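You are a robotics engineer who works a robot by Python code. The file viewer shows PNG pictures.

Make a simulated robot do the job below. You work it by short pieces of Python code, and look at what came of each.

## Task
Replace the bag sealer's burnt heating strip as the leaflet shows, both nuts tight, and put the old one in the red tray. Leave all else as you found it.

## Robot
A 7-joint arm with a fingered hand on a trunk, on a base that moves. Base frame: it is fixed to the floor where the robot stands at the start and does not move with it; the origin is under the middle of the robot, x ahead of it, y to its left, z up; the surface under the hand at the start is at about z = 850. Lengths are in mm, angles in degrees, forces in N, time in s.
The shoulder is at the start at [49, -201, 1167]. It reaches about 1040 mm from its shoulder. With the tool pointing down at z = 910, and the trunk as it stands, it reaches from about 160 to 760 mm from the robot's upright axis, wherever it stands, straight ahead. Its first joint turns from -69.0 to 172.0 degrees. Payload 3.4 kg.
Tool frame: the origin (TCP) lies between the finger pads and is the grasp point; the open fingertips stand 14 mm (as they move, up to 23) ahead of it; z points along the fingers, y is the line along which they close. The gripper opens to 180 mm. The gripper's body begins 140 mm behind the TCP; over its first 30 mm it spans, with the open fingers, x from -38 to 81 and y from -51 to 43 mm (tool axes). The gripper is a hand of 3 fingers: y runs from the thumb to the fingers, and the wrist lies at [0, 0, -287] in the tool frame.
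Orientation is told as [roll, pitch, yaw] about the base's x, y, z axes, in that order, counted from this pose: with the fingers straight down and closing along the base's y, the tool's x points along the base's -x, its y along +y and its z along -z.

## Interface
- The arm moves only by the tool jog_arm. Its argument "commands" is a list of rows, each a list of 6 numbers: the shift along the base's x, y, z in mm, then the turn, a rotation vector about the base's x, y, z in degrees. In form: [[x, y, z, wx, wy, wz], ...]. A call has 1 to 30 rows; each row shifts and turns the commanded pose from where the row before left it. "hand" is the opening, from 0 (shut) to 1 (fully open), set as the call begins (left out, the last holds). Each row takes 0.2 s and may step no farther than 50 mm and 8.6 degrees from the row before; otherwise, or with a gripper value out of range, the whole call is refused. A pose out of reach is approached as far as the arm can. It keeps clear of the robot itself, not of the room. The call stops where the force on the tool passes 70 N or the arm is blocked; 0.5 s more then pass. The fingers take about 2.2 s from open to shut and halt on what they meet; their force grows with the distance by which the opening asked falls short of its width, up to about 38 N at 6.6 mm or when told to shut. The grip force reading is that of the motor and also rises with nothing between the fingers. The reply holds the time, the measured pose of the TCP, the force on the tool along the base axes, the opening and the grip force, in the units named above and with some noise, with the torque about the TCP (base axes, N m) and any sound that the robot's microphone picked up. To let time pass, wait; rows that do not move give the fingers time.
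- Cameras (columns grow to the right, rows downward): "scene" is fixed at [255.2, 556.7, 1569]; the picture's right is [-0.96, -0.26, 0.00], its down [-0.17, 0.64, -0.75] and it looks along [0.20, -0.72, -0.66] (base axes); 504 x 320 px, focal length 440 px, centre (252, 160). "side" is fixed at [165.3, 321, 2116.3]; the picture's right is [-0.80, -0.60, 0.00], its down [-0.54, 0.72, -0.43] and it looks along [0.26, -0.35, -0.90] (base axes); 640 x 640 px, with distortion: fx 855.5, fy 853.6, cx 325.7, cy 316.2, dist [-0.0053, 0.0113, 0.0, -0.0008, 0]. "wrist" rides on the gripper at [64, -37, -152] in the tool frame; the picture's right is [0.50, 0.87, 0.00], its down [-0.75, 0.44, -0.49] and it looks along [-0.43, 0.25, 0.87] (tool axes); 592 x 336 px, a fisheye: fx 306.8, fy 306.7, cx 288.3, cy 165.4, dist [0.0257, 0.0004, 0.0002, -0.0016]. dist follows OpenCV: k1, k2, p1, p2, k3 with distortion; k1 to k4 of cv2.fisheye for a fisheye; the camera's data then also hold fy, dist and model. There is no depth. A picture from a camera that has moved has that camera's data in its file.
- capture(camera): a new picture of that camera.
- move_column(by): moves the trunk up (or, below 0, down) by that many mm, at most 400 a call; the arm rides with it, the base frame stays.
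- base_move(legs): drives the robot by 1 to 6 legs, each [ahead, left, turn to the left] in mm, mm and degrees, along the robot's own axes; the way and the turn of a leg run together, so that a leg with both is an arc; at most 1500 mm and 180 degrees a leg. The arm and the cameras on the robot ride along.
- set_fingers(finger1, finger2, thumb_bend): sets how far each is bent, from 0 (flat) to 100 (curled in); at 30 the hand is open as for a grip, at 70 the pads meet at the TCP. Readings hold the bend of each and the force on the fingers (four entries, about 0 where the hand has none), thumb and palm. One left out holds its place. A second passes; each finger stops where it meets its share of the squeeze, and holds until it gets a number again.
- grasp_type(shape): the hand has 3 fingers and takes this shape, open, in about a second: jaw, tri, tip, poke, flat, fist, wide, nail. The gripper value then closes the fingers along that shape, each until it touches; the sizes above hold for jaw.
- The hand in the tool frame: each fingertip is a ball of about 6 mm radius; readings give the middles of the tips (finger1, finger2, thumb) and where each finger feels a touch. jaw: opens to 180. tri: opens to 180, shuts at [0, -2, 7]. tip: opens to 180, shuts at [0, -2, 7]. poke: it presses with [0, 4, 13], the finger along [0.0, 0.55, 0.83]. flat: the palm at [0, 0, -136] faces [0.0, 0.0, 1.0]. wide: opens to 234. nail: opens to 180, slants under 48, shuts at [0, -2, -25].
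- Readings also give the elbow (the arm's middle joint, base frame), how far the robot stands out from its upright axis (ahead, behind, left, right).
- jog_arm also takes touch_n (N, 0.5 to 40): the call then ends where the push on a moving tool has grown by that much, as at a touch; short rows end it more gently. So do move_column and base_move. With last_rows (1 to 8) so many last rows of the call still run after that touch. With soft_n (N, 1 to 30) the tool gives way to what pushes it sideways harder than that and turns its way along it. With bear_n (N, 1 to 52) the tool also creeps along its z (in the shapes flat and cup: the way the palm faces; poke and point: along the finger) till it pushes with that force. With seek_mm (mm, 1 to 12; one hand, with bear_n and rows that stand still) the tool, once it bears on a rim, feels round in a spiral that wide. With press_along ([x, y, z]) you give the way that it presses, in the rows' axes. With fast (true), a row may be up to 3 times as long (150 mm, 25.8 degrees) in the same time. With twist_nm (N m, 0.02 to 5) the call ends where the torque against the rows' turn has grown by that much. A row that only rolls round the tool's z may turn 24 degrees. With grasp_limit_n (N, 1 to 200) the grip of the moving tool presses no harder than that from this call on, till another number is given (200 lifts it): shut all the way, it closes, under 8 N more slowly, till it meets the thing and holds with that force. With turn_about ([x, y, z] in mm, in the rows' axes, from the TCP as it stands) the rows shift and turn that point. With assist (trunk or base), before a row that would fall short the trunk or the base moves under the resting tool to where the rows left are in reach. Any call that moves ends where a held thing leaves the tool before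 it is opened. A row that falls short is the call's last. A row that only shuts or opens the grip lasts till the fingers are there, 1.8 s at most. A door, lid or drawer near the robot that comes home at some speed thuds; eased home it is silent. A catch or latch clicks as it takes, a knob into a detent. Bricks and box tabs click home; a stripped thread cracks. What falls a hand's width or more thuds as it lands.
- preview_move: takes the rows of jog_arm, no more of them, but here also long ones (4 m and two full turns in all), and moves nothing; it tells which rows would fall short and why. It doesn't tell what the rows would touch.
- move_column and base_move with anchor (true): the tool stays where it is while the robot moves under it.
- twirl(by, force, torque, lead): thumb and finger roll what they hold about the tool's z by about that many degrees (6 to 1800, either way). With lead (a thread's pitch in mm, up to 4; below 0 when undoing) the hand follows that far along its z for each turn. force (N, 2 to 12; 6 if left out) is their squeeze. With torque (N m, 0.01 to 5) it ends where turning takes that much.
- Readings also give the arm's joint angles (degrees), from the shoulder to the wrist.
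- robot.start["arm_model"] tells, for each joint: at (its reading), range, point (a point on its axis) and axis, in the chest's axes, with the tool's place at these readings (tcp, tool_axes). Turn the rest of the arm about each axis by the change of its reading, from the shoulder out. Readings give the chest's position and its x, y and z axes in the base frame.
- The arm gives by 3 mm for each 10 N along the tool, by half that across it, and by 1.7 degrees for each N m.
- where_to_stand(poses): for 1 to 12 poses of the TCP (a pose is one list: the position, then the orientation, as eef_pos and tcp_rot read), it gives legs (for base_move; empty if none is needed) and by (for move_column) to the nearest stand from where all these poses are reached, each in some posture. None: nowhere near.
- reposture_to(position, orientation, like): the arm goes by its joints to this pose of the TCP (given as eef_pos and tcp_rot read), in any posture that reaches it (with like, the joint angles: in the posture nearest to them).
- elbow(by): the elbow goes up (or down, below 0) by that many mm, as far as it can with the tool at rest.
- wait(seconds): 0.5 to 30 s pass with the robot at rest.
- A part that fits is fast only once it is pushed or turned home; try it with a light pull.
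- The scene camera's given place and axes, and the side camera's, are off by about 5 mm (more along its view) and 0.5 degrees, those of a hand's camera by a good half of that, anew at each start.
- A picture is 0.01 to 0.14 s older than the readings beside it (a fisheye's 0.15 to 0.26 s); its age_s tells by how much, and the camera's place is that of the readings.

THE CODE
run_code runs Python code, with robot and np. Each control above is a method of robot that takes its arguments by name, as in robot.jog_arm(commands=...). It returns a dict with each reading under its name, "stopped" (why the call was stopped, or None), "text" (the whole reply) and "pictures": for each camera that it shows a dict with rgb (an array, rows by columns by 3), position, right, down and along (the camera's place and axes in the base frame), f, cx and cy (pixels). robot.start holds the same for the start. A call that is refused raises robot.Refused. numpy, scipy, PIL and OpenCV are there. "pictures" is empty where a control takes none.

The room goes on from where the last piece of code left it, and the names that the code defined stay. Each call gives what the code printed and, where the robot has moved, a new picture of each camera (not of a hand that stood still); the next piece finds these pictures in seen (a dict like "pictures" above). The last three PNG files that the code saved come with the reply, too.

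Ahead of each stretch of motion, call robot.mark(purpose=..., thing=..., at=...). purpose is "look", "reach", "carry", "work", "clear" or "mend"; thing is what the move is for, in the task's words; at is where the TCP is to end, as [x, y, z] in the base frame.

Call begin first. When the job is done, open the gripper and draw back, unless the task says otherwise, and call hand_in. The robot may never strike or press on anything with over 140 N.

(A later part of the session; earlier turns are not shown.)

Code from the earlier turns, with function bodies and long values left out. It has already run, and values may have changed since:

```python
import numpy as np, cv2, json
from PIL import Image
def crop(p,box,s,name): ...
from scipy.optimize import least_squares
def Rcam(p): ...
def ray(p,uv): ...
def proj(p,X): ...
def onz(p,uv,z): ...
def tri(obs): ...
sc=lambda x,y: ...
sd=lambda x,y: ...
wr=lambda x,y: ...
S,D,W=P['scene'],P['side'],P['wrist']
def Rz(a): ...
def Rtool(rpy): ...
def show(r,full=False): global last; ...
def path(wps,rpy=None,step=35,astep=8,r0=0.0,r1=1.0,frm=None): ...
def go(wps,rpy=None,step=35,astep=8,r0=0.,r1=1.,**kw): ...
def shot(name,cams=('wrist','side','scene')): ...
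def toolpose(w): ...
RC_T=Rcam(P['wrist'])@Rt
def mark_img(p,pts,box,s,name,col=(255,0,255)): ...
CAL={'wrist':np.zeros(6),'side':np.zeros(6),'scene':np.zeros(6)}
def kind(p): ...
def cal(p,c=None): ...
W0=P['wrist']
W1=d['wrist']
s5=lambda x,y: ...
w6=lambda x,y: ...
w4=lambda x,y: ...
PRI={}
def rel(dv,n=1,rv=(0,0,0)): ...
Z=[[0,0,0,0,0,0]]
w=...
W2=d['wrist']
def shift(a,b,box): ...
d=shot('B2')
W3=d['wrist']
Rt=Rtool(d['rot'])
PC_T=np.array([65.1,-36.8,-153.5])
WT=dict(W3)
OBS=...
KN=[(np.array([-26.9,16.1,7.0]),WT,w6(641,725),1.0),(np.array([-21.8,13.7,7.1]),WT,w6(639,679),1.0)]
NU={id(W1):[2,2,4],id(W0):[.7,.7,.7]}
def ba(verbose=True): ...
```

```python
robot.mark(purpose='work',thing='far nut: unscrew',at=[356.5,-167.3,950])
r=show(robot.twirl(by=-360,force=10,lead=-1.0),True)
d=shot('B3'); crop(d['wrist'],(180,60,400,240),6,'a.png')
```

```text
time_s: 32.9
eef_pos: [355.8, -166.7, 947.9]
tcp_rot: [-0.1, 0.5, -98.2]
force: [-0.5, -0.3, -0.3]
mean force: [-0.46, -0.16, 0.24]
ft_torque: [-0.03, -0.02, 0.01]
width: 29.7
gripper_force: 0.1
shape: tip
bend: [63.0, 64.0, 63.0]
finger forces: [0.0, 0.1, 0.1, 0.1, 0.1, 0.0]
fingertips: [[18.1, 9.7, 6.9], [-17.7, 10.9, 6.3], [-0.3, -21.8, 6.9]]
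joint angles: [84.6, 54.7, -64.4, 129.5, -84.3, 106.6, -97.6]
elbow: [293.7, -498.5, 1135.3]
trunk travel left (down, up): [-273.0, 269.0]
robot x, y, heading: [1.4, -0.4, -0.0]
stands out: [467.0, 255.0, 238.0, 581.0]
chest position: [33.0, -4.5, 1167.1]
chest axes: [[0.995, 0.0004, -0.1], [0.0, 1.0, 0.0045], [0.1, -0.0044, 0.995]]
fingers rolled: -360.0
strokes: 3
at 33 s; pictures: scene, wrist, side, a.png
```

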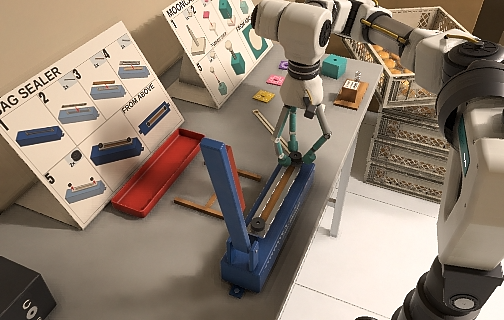

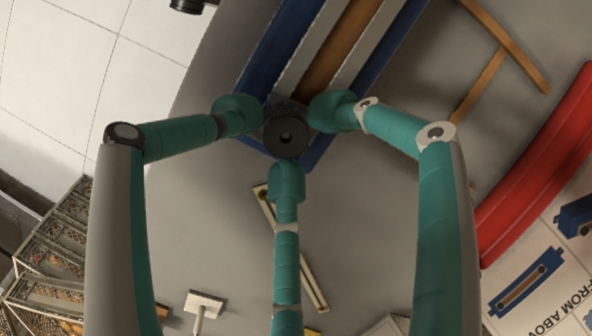

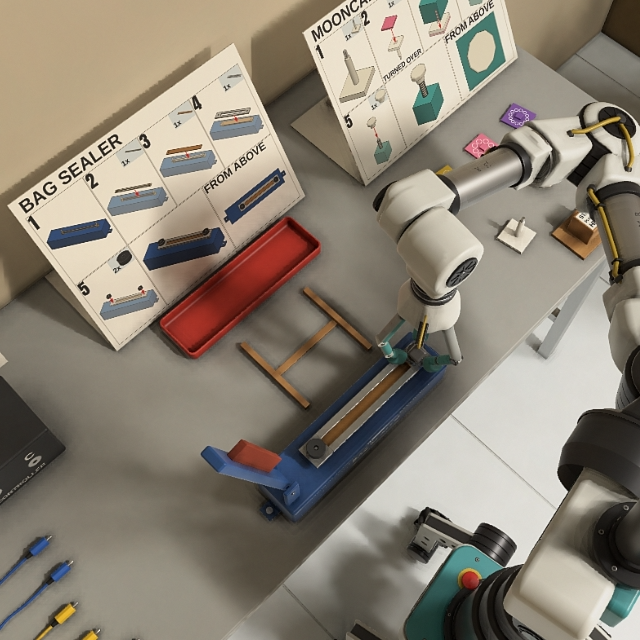

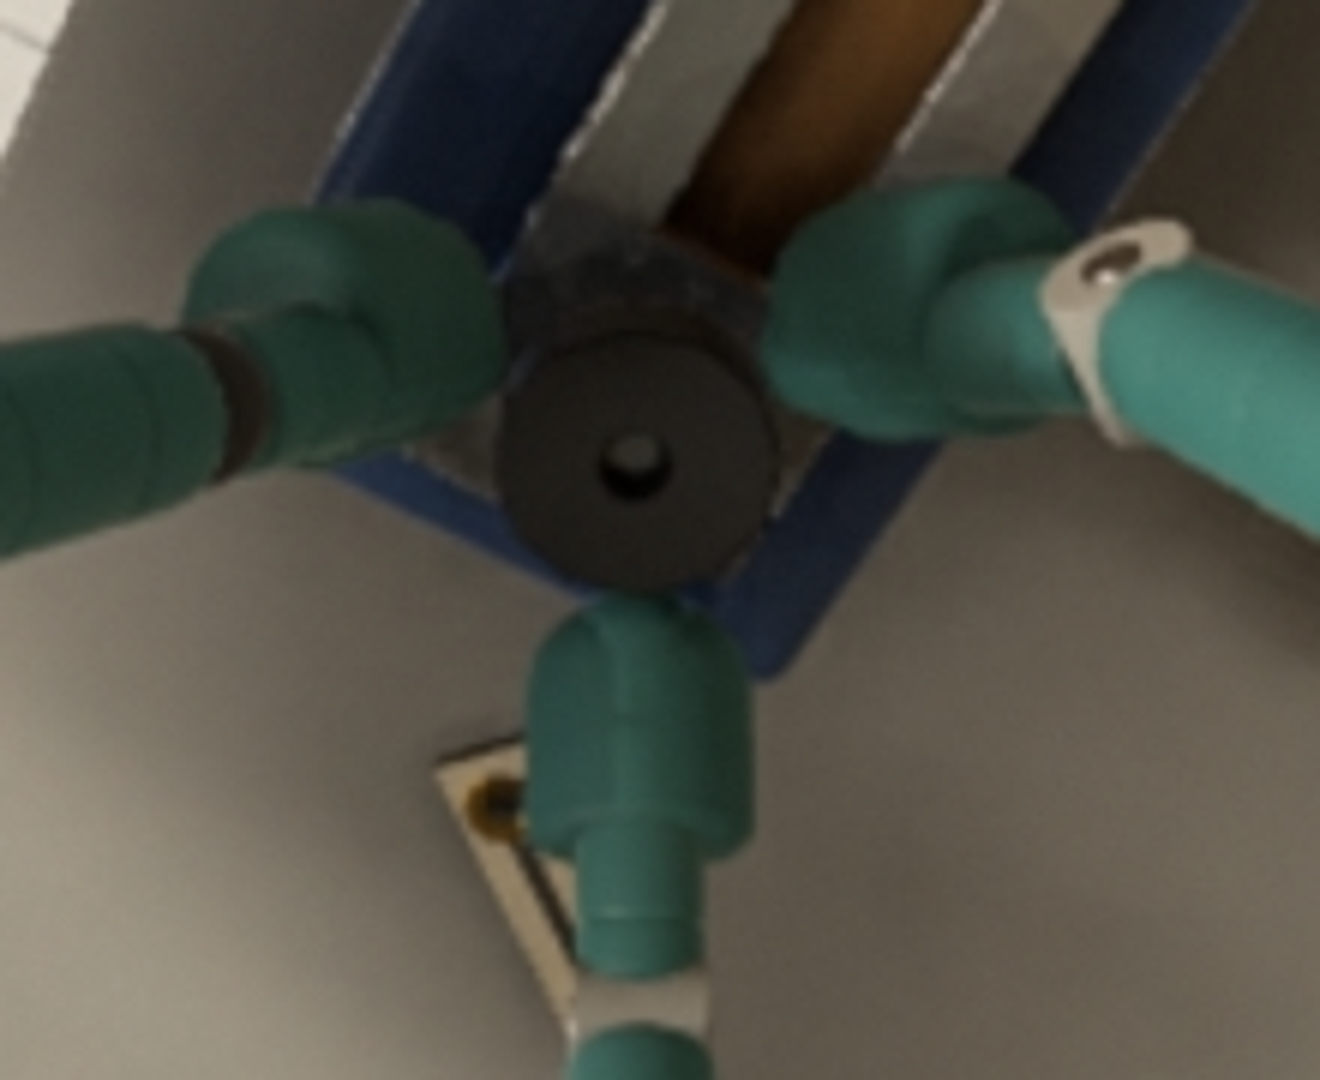

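```python
W4=d['wrist']
def enh(p,box,s,g=0.55,gain=1.0):
    a=p['rgb'][box[1]:box[3],box[0]:box[2]].astype(np.float32)/255
    a=np.clip((a*gain)**g,0,1)
    return cv2.resize((a*255).astype(np.uint8),None,fx=s,fy=s,interpolation=cv2.INTER_CUBIC)
def avg(cam,n=6):
    ps=[robot.capture(camera=cam)['pictures'][cam] for _ in range(n)]
    q=dict(ps[0]); q['rgb']=np.mean([p['rgb'] for p in ps],0).round().astype(np.uint8); return q
box=(250,100,320,170)
Image.fromarray(np.hstack([enh(W3,box,10,gain=2),enh(avg('wrist'),box,10,gain=2)])).save('a.png')
box=(275,135,320,180)
Image.fromarray(np.hstack([enh(S,box,16),enh(avg('scene'),box,16)])).save('b.png')
for p,uv in [(W3,w6(633,477)),(W4,w6(636,462))]:
    print([onz(cal(p),uv,z).round(1) for z in (946,947,948)])
print(toolpose(W4)[0])
```

```text
[array([ 356.6, -167.1,  946. ]), array([ 356.8, -167.6,  947. ]), array([ 356.9, -168. ,  948. ])]
[array([ 356. , -165.5,  946. ]), array([ 355.9, -165.1,  947. ]), array([ 355.7, -164.7,  948. ])]
[ 356.2  -167.18  948.52]
at 33 s; pictures: a.png, b.png
```

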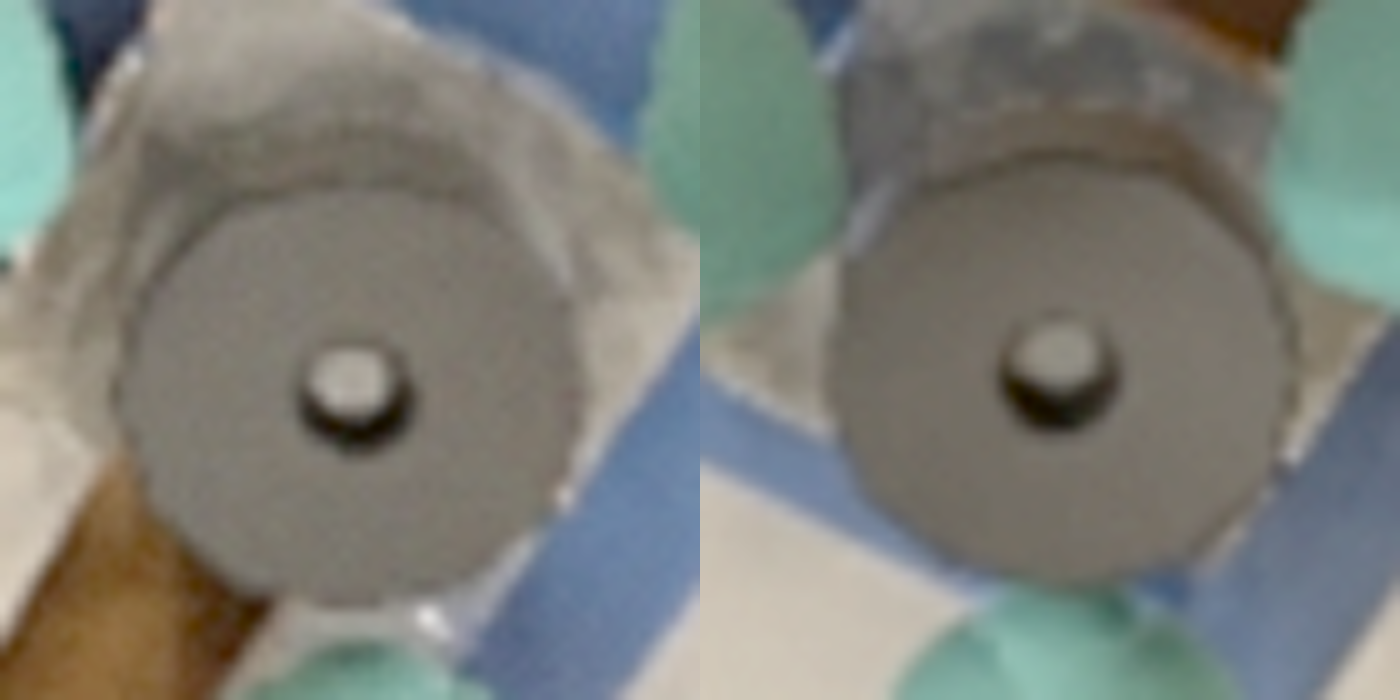

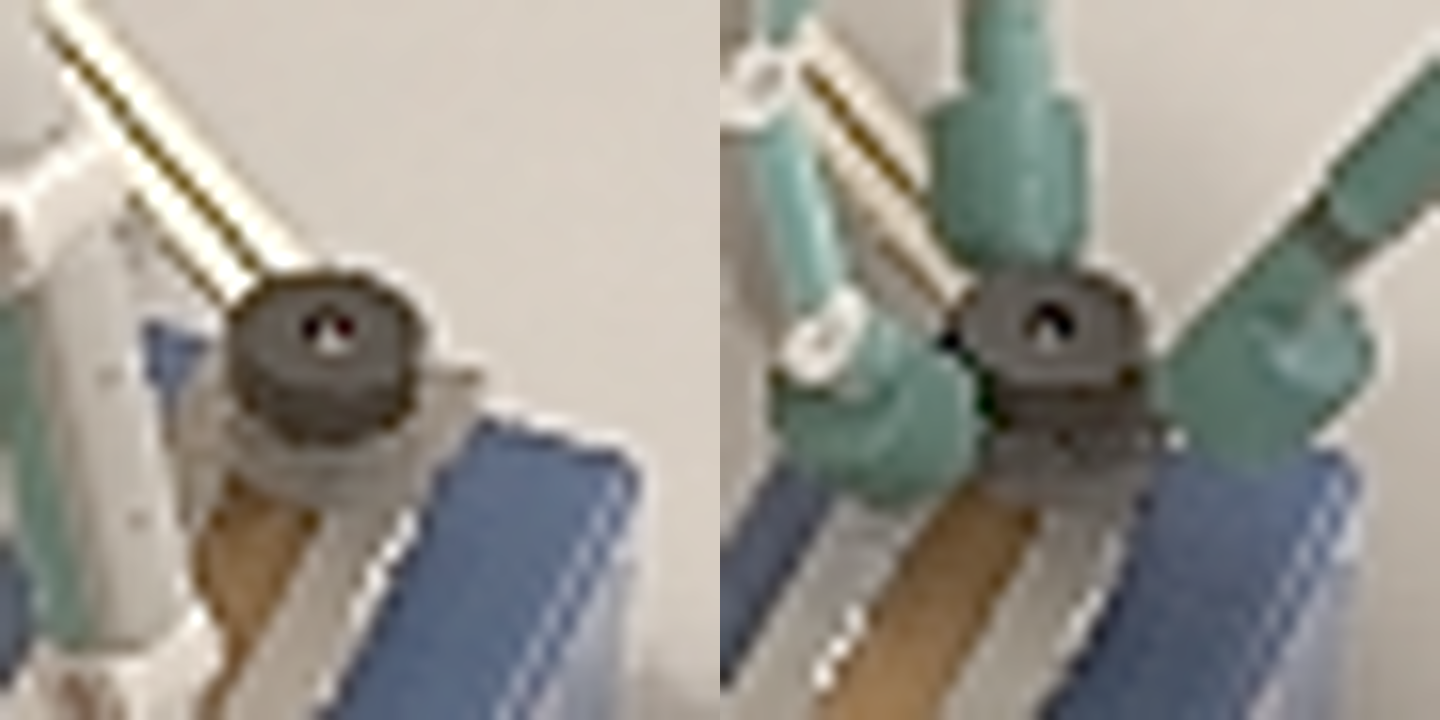

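```python
def roll(a,mx=24):
    n=int(np.ceil(abs(a)/mx)); return [[0,0,0,0,0,round(a/n,3)]]*n
def tipinfo(r):
    t=np.array(r['fingertips']); A=2*(t[1:,:2]-t[0,:2]); b=(t[1:,:2]**2).sum(1)-(t[0,:2]**2).sum()
    c=np.linalg.solve(A,b); R=Rtool(r['tcp_rot'])
    print('    j7',r['joint angles'][6],'tips centre',c.round(1),'r',np.linalg.norm(t[0,:2]-c).round(1),'z',t[:,2],'base',(np.array(r['eef_pos'])+R@np.r_[c,t[:,2].mean()]).round(1))
r=show(robot.jog_arm(commands=[[0.4,0.3,1.0,0,0,0]]+roll(-247),hand=0.19)); tipinfo(r)
r=show(robot.jog_arm(commands=Z,hand=0,grasp_limit_n=12),True); tipinfo(r)
r=show(robot.jog_arm(commands=roll(300)+[[0,0,1.5,0,0,0]]+Z*2)); tipinfo(r)
```

```text
t 36.0 pos [355.5, -165.2, 950.5] rot [0.2, 0.4, 14.7] F [0.9, 0.5, 0.0] T [0.0, 0.02, 0.0] w 33.4 gf 0.1 ff [0.0, 0.0, 0.0, 0.0, 0.0, 0.0] stop None
    {"joints allow a turn about the tool's z of": [20.0, -320.0]}
    j7 148.5 tips centre [-0.5  0.4] r 23.1 z [7.7 7.4 6.6] base [ 355.8 -164.7  943.3]
time_s: 37.0
eef_pos: [355.5, -165.3, 950.0]
tcp_rot: [0.2, 0.4, 14.7]
force: [0.2, 0.0, 0.4]
mean force: [-0.36, 0.09, 0.2]
ft_torque: [0.01, -0.01, 0.01]
width: 23.6
gripper_force: 8.1
shape: tip
bend: [65.0, 65.0, 65.0]
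finger forces: [7.7, 6.9, 0.0, 0.0, 8.3, 0.0]
fingertips: [[15.2, 9.5, 7.8], [-15.8, 9.1, 6.9], [0.0, -17.2, 6.8]]
touch: [[12.1, 6.7, 7.4], [-12.5, 6.1, 6.7], [-0.2, -12.9, 6.6]]
joint angles: [95.6, 56.6, -77.6, 129.1, -81.8, 99.9, 148.5]
elbow: [285.9, -506.6, 1175.9]
joints allow a turn about the tool's z of: [20.0, -320.0]
trunk travel left (down, up): [-273.0, 269.0]
robot x, y, heading: [1.4, -0.4, -0.0]
stands out: [468.0, 255.0, 238.0, 583.0]
chest position: [31.2, -4.7, 1168.7]
chest axes: [[0.9951, 0.0004, -0.0985], [0.0, 1.0, 0.0046], [0.0985, -0.0046, 0.9951]]
    j7 148.5 tips centre [-0.2  0.6] r 17.8 z [7.8 6.9 6.8] base [ 355.5 -164.7  942.8]
t 40.5 pos [355.2, -164.8, 950.8] rot [0.2, 0.4, -45.5] F [1.2, -0.8, -2.2] T [-0.04, 0.03, 0.0] w 23.6 gf 11.8 ff [10.3, 9.6, 0.1, 0.0, 11.9, 0.1] stop None
    {'mean force': [2.04, -1.35, -1.57], 'touch': [[11.8, 5.5, 7.0], [-12.2, 5.9, 7.2], [1.2, -12.7, 6.9]], "joints allow a turn about the tool's z of": [320.0, -20.0]}
    j7 -150.5 tips centre [-1.2 -0. ] r 17.2 z [6.9 6.9 6.8] base [ 356.  -165.6  943.9]
at 41 s; pictures: scene, wrist, side
```

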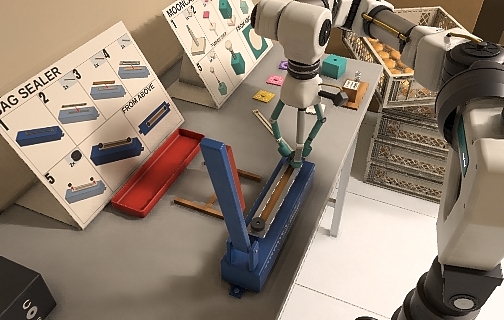

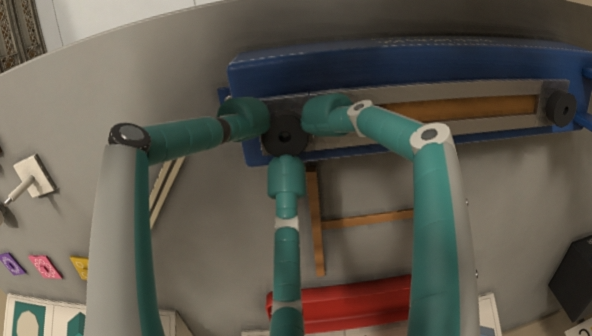

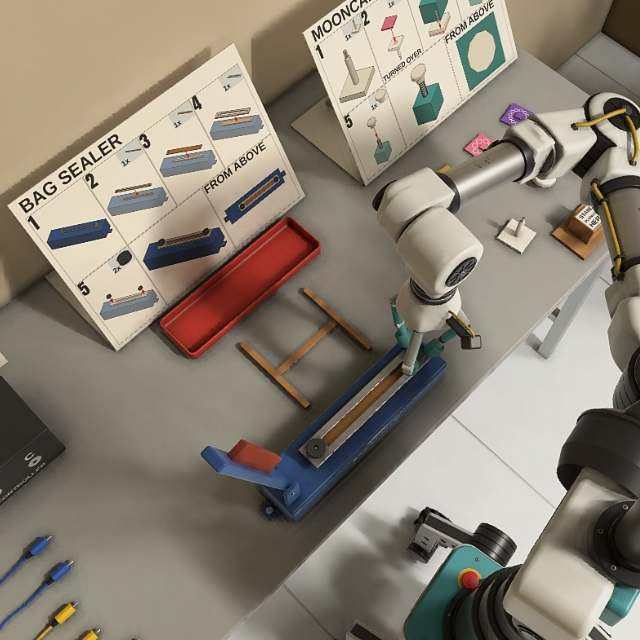

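```python
def undo_stroke(a,dz_back,pull,dxy=(0,0),lim=12):
    r=show(robot.jog_arm(commands=Z+[[dxy[0],dxy[1],dz_back,0,0,0]]+roll(-a),hand=0.19))
    r=robot.jog_arm(commands=Z,hand=0,grasp_limit_n=lim); show(r); tipinfo(r)
    r=show(robot.jog_arm(commands=roll(a)+[[0,0,pull,0,0,0]]+Z*3)); tipinfo(r)
    return r
turnB=660
for i in range(2):
    r=undo_stroke(300,-1.5 if i==0 else -1.2,2.0,(0.5,-0.5) if i==0 else (0,0)); turnB+=300
    print('turned',turnB)
    if r['mean force'][2]>-0.9: break
crop(robot.capture(camera='wrist')['pictures']['wrist'],(180,60,400,240),6,'a.png')
```

```text
t 44.8 pos [355.0, -165.7, 951.0] rot [0.2, 0.3, 14.7] F [-0.8, 0.2, -0.1] T [0.01, -0.01, 0.01] w 35.6 gf 0.1 ff [0.0, 0.0, 0.0, 0.1, 0.0, 0.0] stop None
    {"joints allow a turn about the tool's z of": [20.0, -320.0]}
t 46.1 pos [355.4, -165.5, 950.9] rot [0.3, 0.3, 14.7] F [-1.1, 0.1, 0.4] T [0.01, -0.04, -0.03] w 24.6 gf 8.6 ff [7.6, 7.9, 0.0, 0.0, 6.5, 0.0] stop None
    {'mean force': [-0.27, -0.04, 0.07], 'touch': [[11.3, 6.9, 6.7], [-12.3, 6.8, 6.9], [-1.2, -13.6, 6.3]], "joints allow a turn about the tool's z of": [20.0, -320.0]}
    j7 148.3 tips centre [0.4 0.3] r 17.1 z [7.4 7.1 5.8] base [ 354.9 -165.3  944.1]
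t 49.7 pos [355.3, -164.4, 952.1] rot [0.0, 0.6, -44.8] F [-3.8, 1.7, -2.3] T [-0.03, -0.03, -0.04] w 25.3 gf 11.9 ff [11.1, 11.3, 0.0, 0.0, 10.4, 0.0] stop None
    {'mean force': [-3.21, 1.57, -1.97], 'touch': [[11.1, 6.9, 6.6], [-12.2, 6.7, 6.8], [-0.9, -12.8, 5.6]], "joints allow a turn about the tool's z of": [320.0, -20.0]}
    j7 -151.4 tips centre [-0.4 -0.1] r 16.7 z [7.  7.1 5.8] base [ 355.4 -164.7  945.5]
turned 960
t 54.0 pos [355.4, -165.7, 949.9] rot [0.1, 0.4, 14.9] F [0.4, 0.1, 0.0] T [0.03, 0.0, 0.02] w 34.4 gf 0.0 ff [0.1, 0.0, 0.0, 0.1, 0.0, 0.0] stop None
    {"joints allow a turn about the tool's z of": [20.0, -320.0]}
t 55.4 pos [355.6, -165.5, 949.5] rot [0.1, 0.4, 15.0] F [1.3, -0.3, -0.1] T [-0.01, -0.02, 0.01] w 23.5 gf 11.9 ff [10.9, 10.1, 0.1, 0.0, 10.8, 0.1] stop None
    {'mean force': [0.41, -0.08, 0.04], 'touch': [[11.4, 7.0, 7.6], [-10.6, 7.3, 7.0], [0.7, -12.9, 6.6]], "joints allow a turn about the tool's z of": [20.0, -320.0]}
    j7 147.9 tips centre [-0.2  0.6] r 17.0 z [6.  5.4 6.1] base [ 355.6 -164.8  943.7]
t 58.9 pos [356.0, -167.2, 951.1] rot [-0.1, 0.5, -45.1] F [0.9, -1.9, -2.8] T [0.0, 0.01, -0.05] w 23.9 gf 12.1 ff [12.1, 11.3, 0.0, 0.0, 9.8, 0.1] stop None
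    {'mean force': [0.68, -1.31, -2.82], 'touch': [[12.2, 6.5, 6.8], [-11.4, 8.2, 7.0], [1.6, -13.1, 6.3]], "joints allow a turn about the tool's z of": [320.0, -20.0]}
    j7 -151.0 tips centre [0.2 0.4] r 16.8 z [6.  7.9 6.1] base [ 356.1 -166.8  944.4]
turned 1260
at 59 s; pictures: scene, wrist, side, a.png
```

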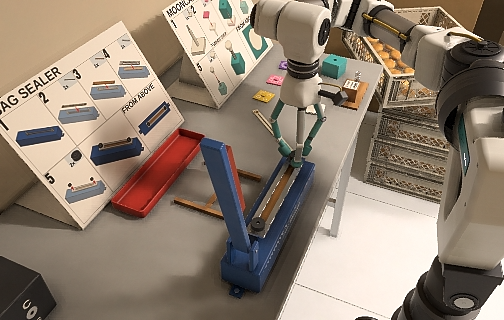

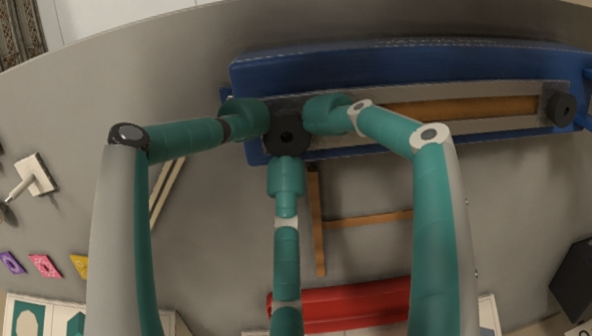

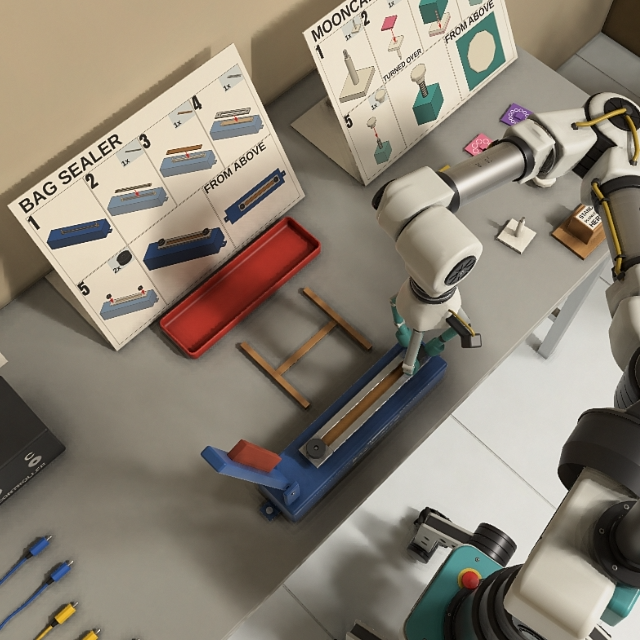

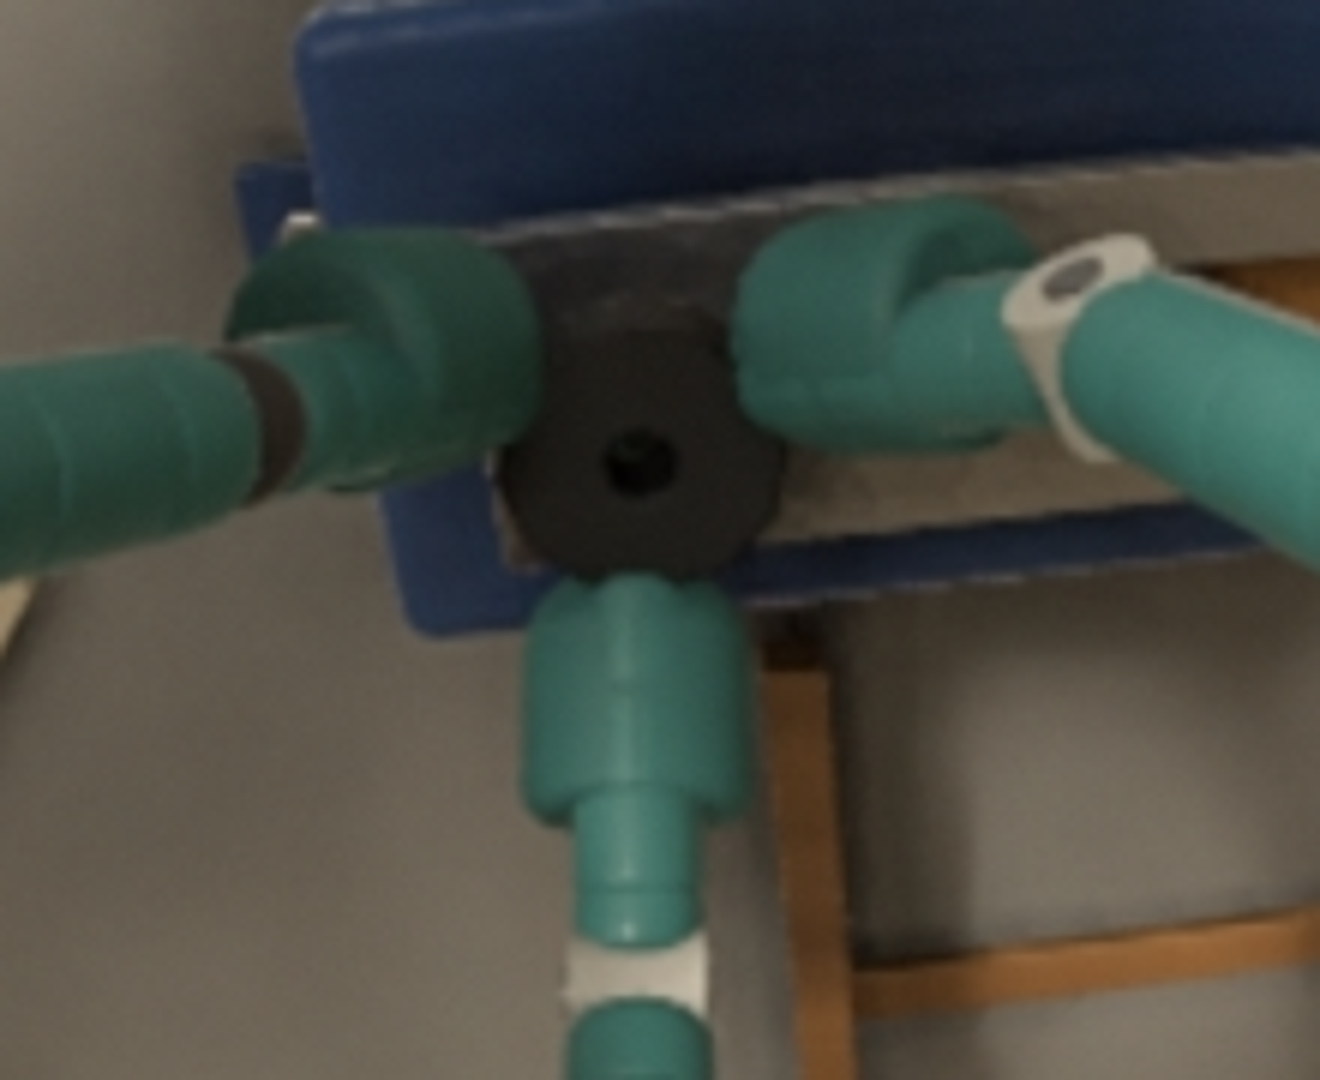

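```python
for i in range(3):
    r=undo_stroke(300,-0.9,2.0); turnB+=300
    print('turned',turnB)
    if r['mean force'][2]>-0.9: break
crop(robot.capture(camera='wrist')['pictures']['wrist'],(180,60,400,240),6,'a.png')
box=(275,135,320,180)
Image.fromarray(np.hstack([enh(S,box,16),enh(avg('scene'),box,16)])).save('b.png')
```

```text
t 64.2 pos [355.6, -166.3, 953.5] rot [0.2, 0.3, 14.7] F [-0.1, -0.1, 0.5] T [-0.03, 0.02, -0.01] w 32.2 gf 0.1 ff [0.0, 0.0, 0.0, 0.1, 0.1, 0.0] stop None
    {"joints allow a turn about the tool's z of": [20.0, -320.0]}
t 65.5 pos [354.7, -166.2, 951.8] rot [0.3, 0.3, 14.7] F [-1.4, 1.1, 1.4] T [0.01, 0.02, -0.02] w 23.0 gf 8.5 ff [8.5, 8.1, 0.0, 0.1, 8.6, 0.0] stop None
    {'mean force': [-0.38, 0.01, 0.3], 'touch': [[11.6, 5.5, 6.3], [-13.5, 6.2, 7.2], [-0.7, -11.9, 7.0]], "joints allow a turn about the tool's z of": [20.0, -320.0]}
    j7 148.1 tips centre [-0.3  0.7] r 17.1 z [7.  7.6 8.2] base [ 354.8 -165.4  944.2]
t 69.0 pos [356.2, -165.8, 954.4] rot [0.0, 0.7, -45.3] F [1.3, 1.5, 0.1] T [0.03, 0.01, 0.01] w 23.0 gf 8.4 ff [8.3, 7.9, 0.0, 0.0, 9.4, 0.0] stop None
    {'mean force': [0.17, 0.3, 0.02], 'touch': [[13.0, 5.7, 7.4], [-12.4, 6.3, 7.2], [-0.2, -12.6, 6.7]], "joints allow a turn about the tool's z of": [320.0, -20.0]}
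    j7 -150.9 tips centre [ 0.5 -0.1] r 17.0 z [7.5 6.5 7. ] base [ 355.8 -165.4  947.4]
turned 1560
at 69 s; pictures: scene, wrist, side, a.png, b.png
```

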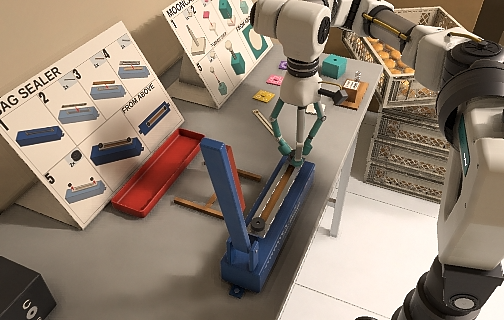

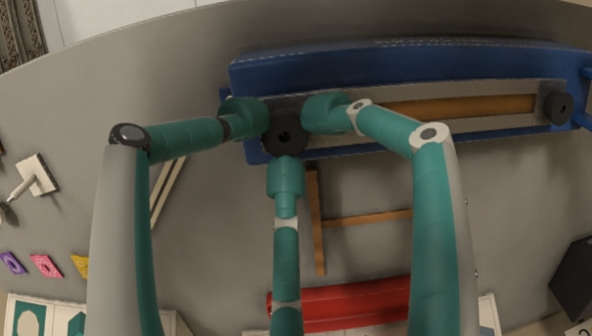

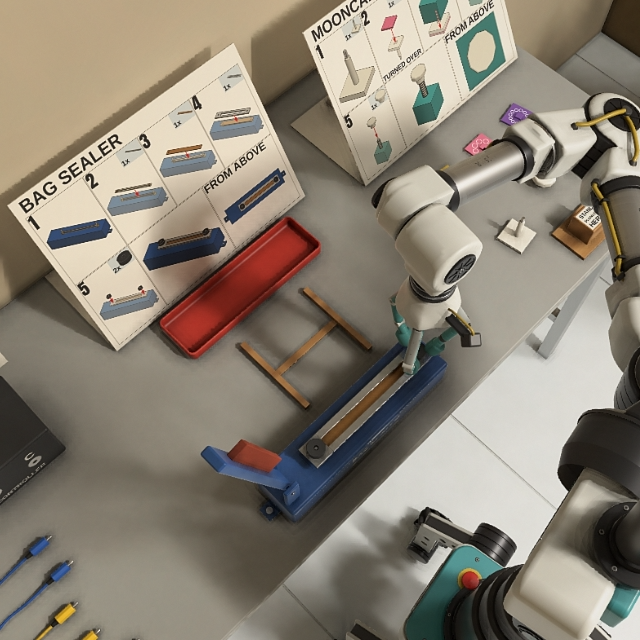

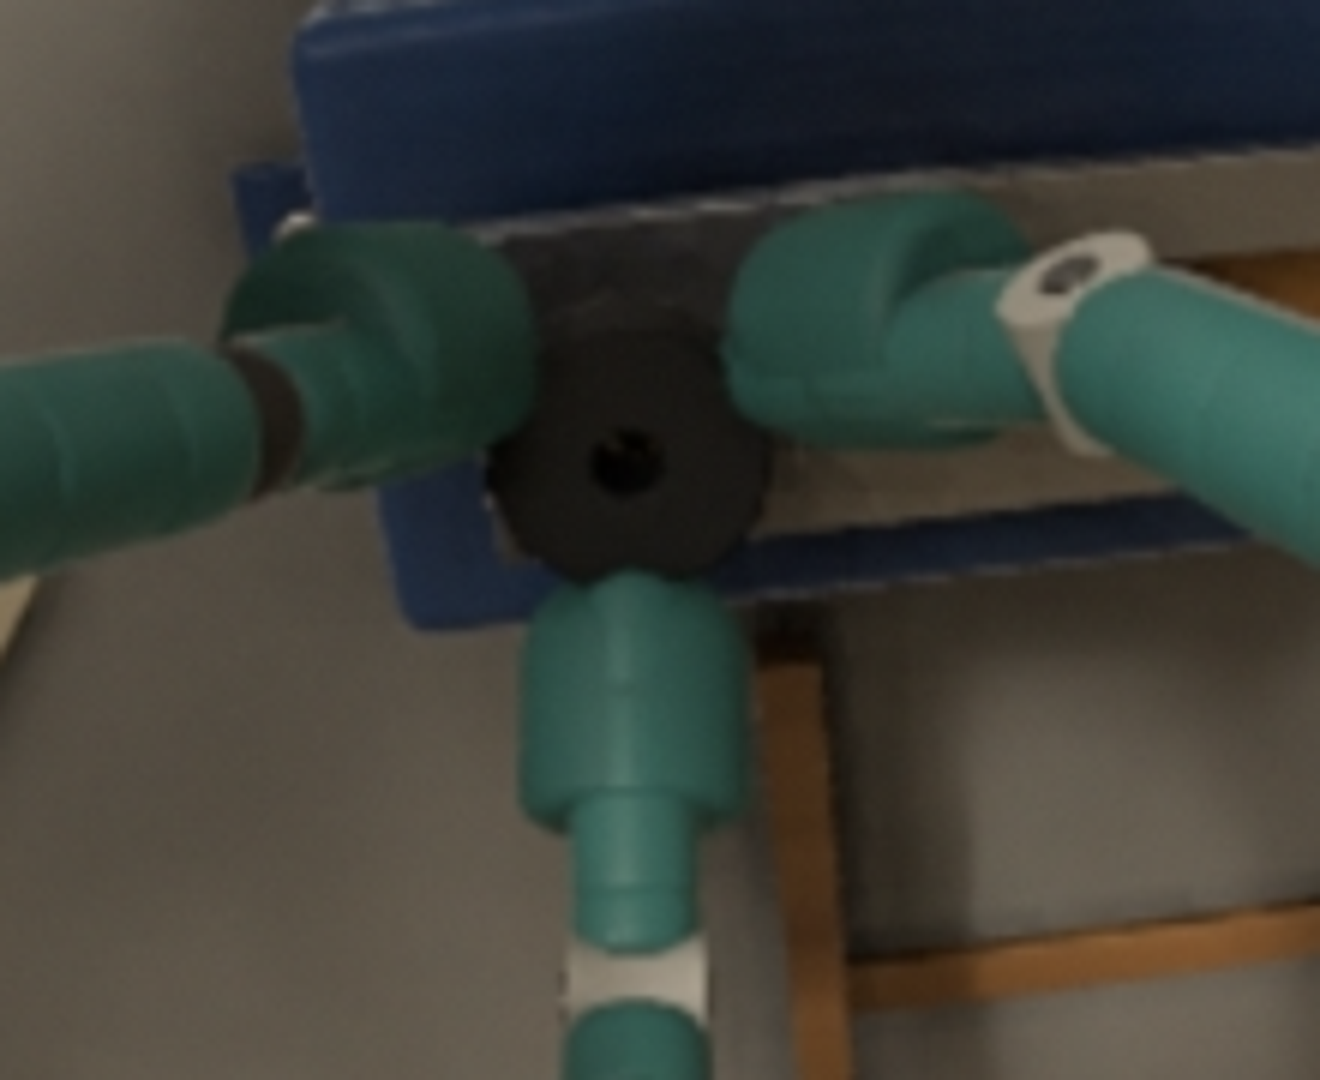

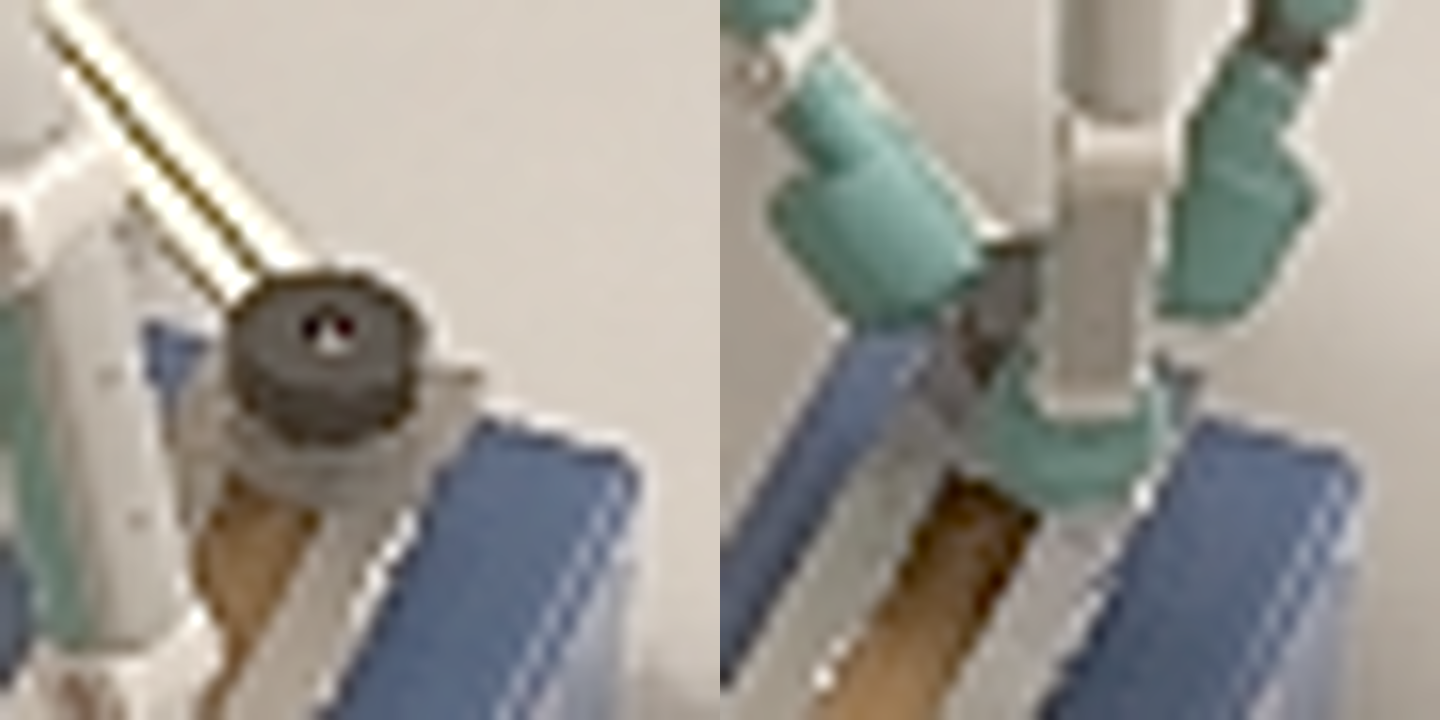

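```python
robot.mark(purpose='carry',thing='far nut',at=[490,-272,870])
r=show(robot.jog_arm(commands=rel([0,0,14],3),touch_n=4))
if not r['stopped']:
    r=go([[357,-167,1000],[440,-235,990],[490,-272,950],[490,-272,890]],[0,0,165],step=30,astep=8.4,r0=0.0,r1=1.0)
    show(robot.wait(seconds=0.5))
    d=shot('Bput'); crop(d['wrist'],(180,60,400,240),6,'a.png')
    crop(avg('side'),(290,300,470,480),6,'b.png')
```

```text
t 70.1 pos [354.4, -165.3, 968.8] rot [-0.1, 0.6, -45.4] F [-0.3, -0.6, 0.2] T [0.03, -0.01, -0.03] w 23.0 gf 8.4 ff [7.8, 7.8, 0.1, 0.0, 9.9, 0.0] stop None
    {'touch': [[12.6, 5.4, 7.1], [-12.0, 6.0, 7.0], [-0.9, -14.1, 6.9]], "joints allow a turn about the tool's z of": [320.0, -20.0]}
t 75.3 pos [490.7, -271.7, 890.1] rot [0.3, -0.4, 165.5] F [0.7, 0.6, -1.2] T [0.02, -0.01, 0.02] w 23.1 gf 8.8 ff [8.1, 7.3, 0.0, 0.0, 10.6, 0.1] stop None
    {'touch': [[12.9, 5.8, 6.8], [-13.0, 5.2, 7.1], [-0.9, -14.1, 7.0]], "joints allow a turn about the tool's z of": [200.0, -130.0]}
t 75.8 pos [490.6, -271.5, 890.1] rot [0.4, -0.3, 165.3] F [0.2, 0.7, -0.5] T [0.01, 0.0, 0.03] w 23.1 gf 8.5 ff [8.1, 7.3, 0.1, 0.0, 10.6, 0.0] stop None
    {'mean force': [0.17, -0.09, -0.23], 'touch': [[12.2, 5.0, 7.6], [-12.9, 4.8, 7.1], [-0.1, -14.4, 6.6]]}
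at 76 s; pictures: scene, wrist, side, a.png, b.png
```

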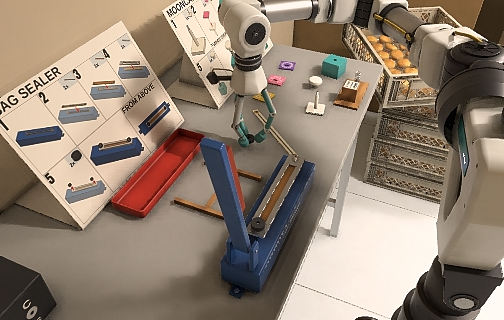

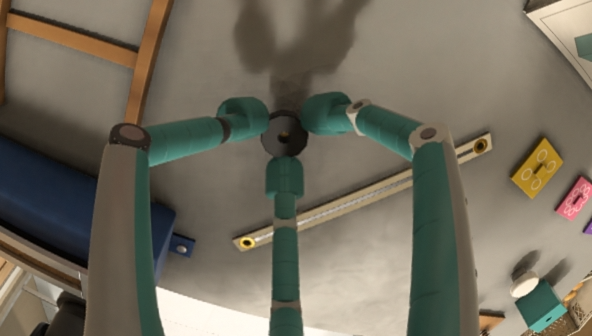

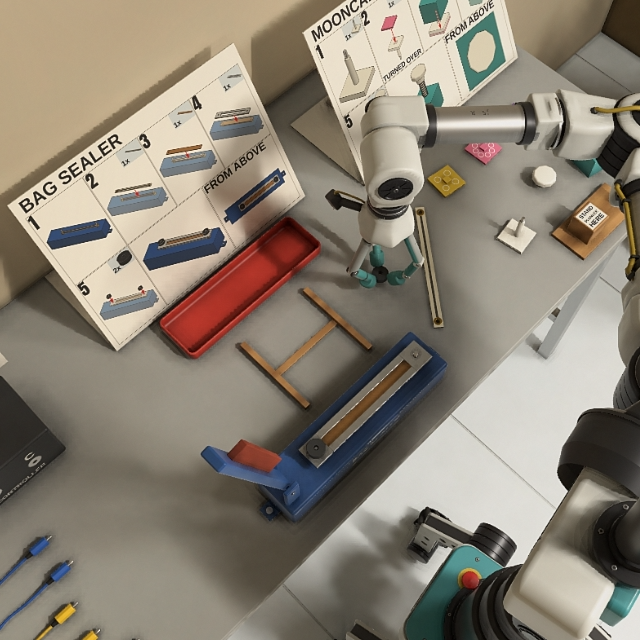

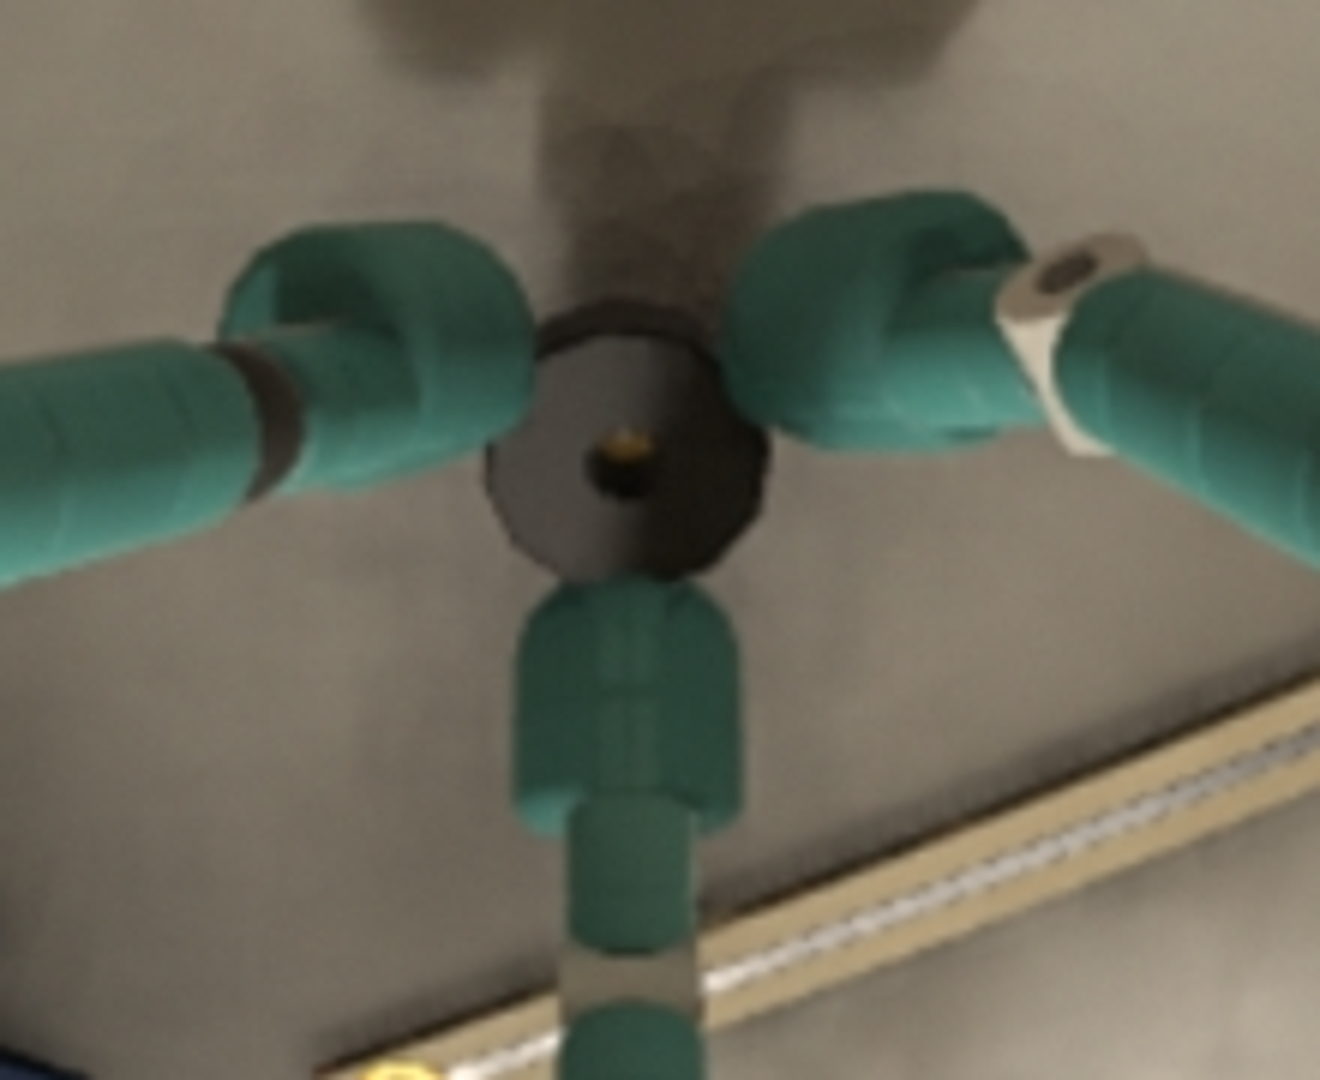

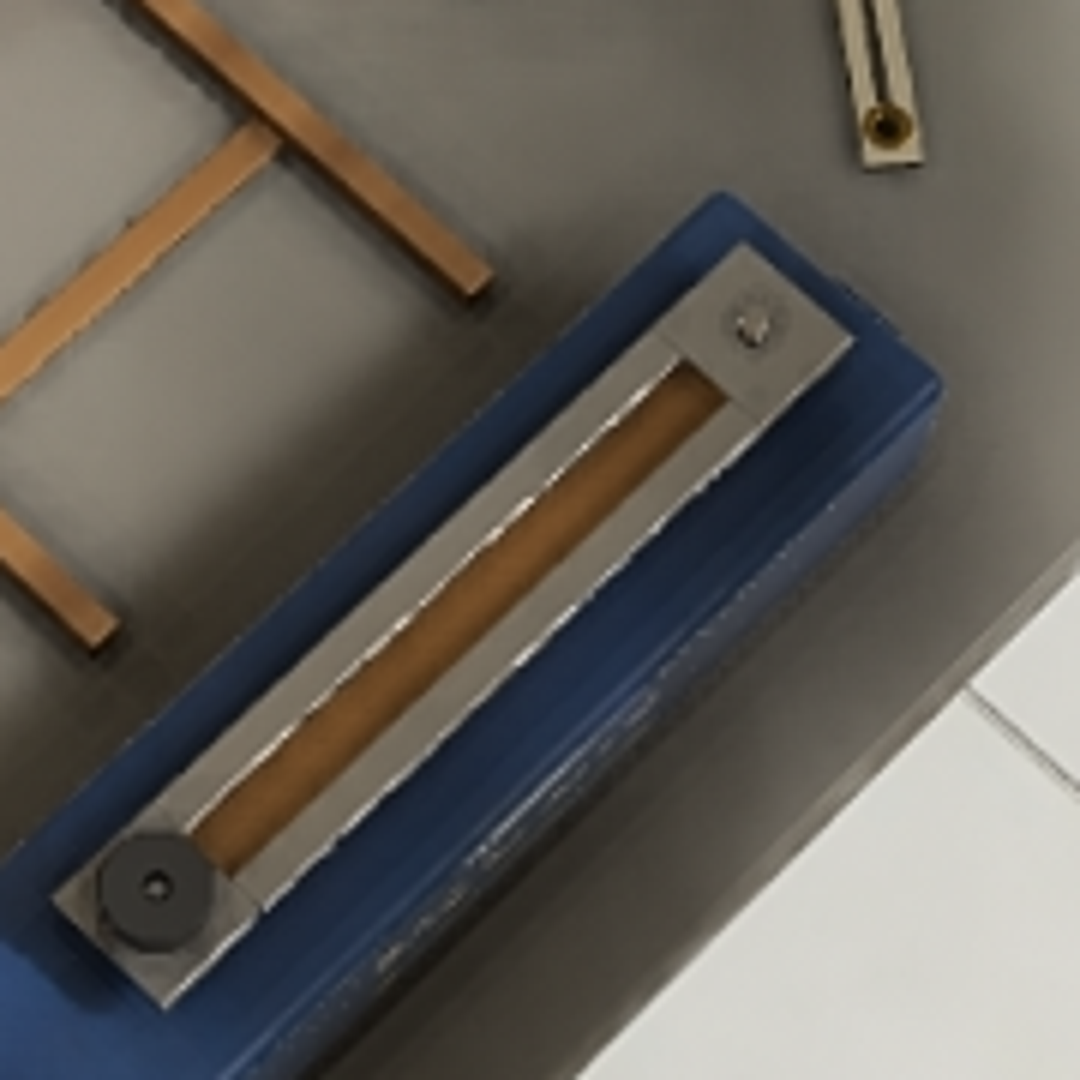

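```python
W5=d['wrist']; D1=avg('side')
r=show(robot.jog_arm(commands=rel([0,0,-14],2)+rel([0,0,-16],8),touch_n=2.5)); tipinfo(r)
r=show(robot.wait(seconds=0.5))
crop(robot.capture(camera='wrist')['pictures']['wrist'],(180,60,400,240),6,'a.png')
```

```text
t 78.0 pos [491.6, -271.8, 869.6] rot [0.4, -0.3, 165.3] F [-0.5, 0.7, 0.6] T [0.02, -0.01, 0.01] w 24.7 gf 9.9 ff [9.2, 8.1, 0.0, 0.0, 12.3, 0.0] stop stopped in row 8: the force on the tool changed by as much as was asked; the commanded pose now lies on the row's line, as far along as the tool got
    {'touch': [[13.2, 4.9, 7.7], [-13.2, 4.6, 6.5], [0.4, -14.6, 7.0]], "joints allow a turn about the tool's z of": [200.0, -130.0], 'stopped in row 8': "the force on the tool changed by as much as was asked; the commanded pose now lies on the row's line, as far along as the tool got"}
    j7 -33.0 tips centre [-0.3 -0.9] r 17.3 z [7.1 6.6 7.2] base [ 491.5 -270.9  862.6]
t 78.5 pos [492.1, -271.8, 869.8] rot [0.4, -0.3, 165.3] F [-0.5, 0.3, 1.6] T [0.01, 0.01, 0.03] w 22.9 gf 8.5 ff [7.1, 6.8, 0.1, 0.0, 10.0, 0.0] stop None
    {'mean force': [0.22, -0.21, 0.73], 'touch': [[13.1, 3.7, 6.9], [-12.4, 5.1, 6.8], [-0.5, -14.0, 7.0]]}
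at 79 s; pictures: scene, wrist, side, a.png
```

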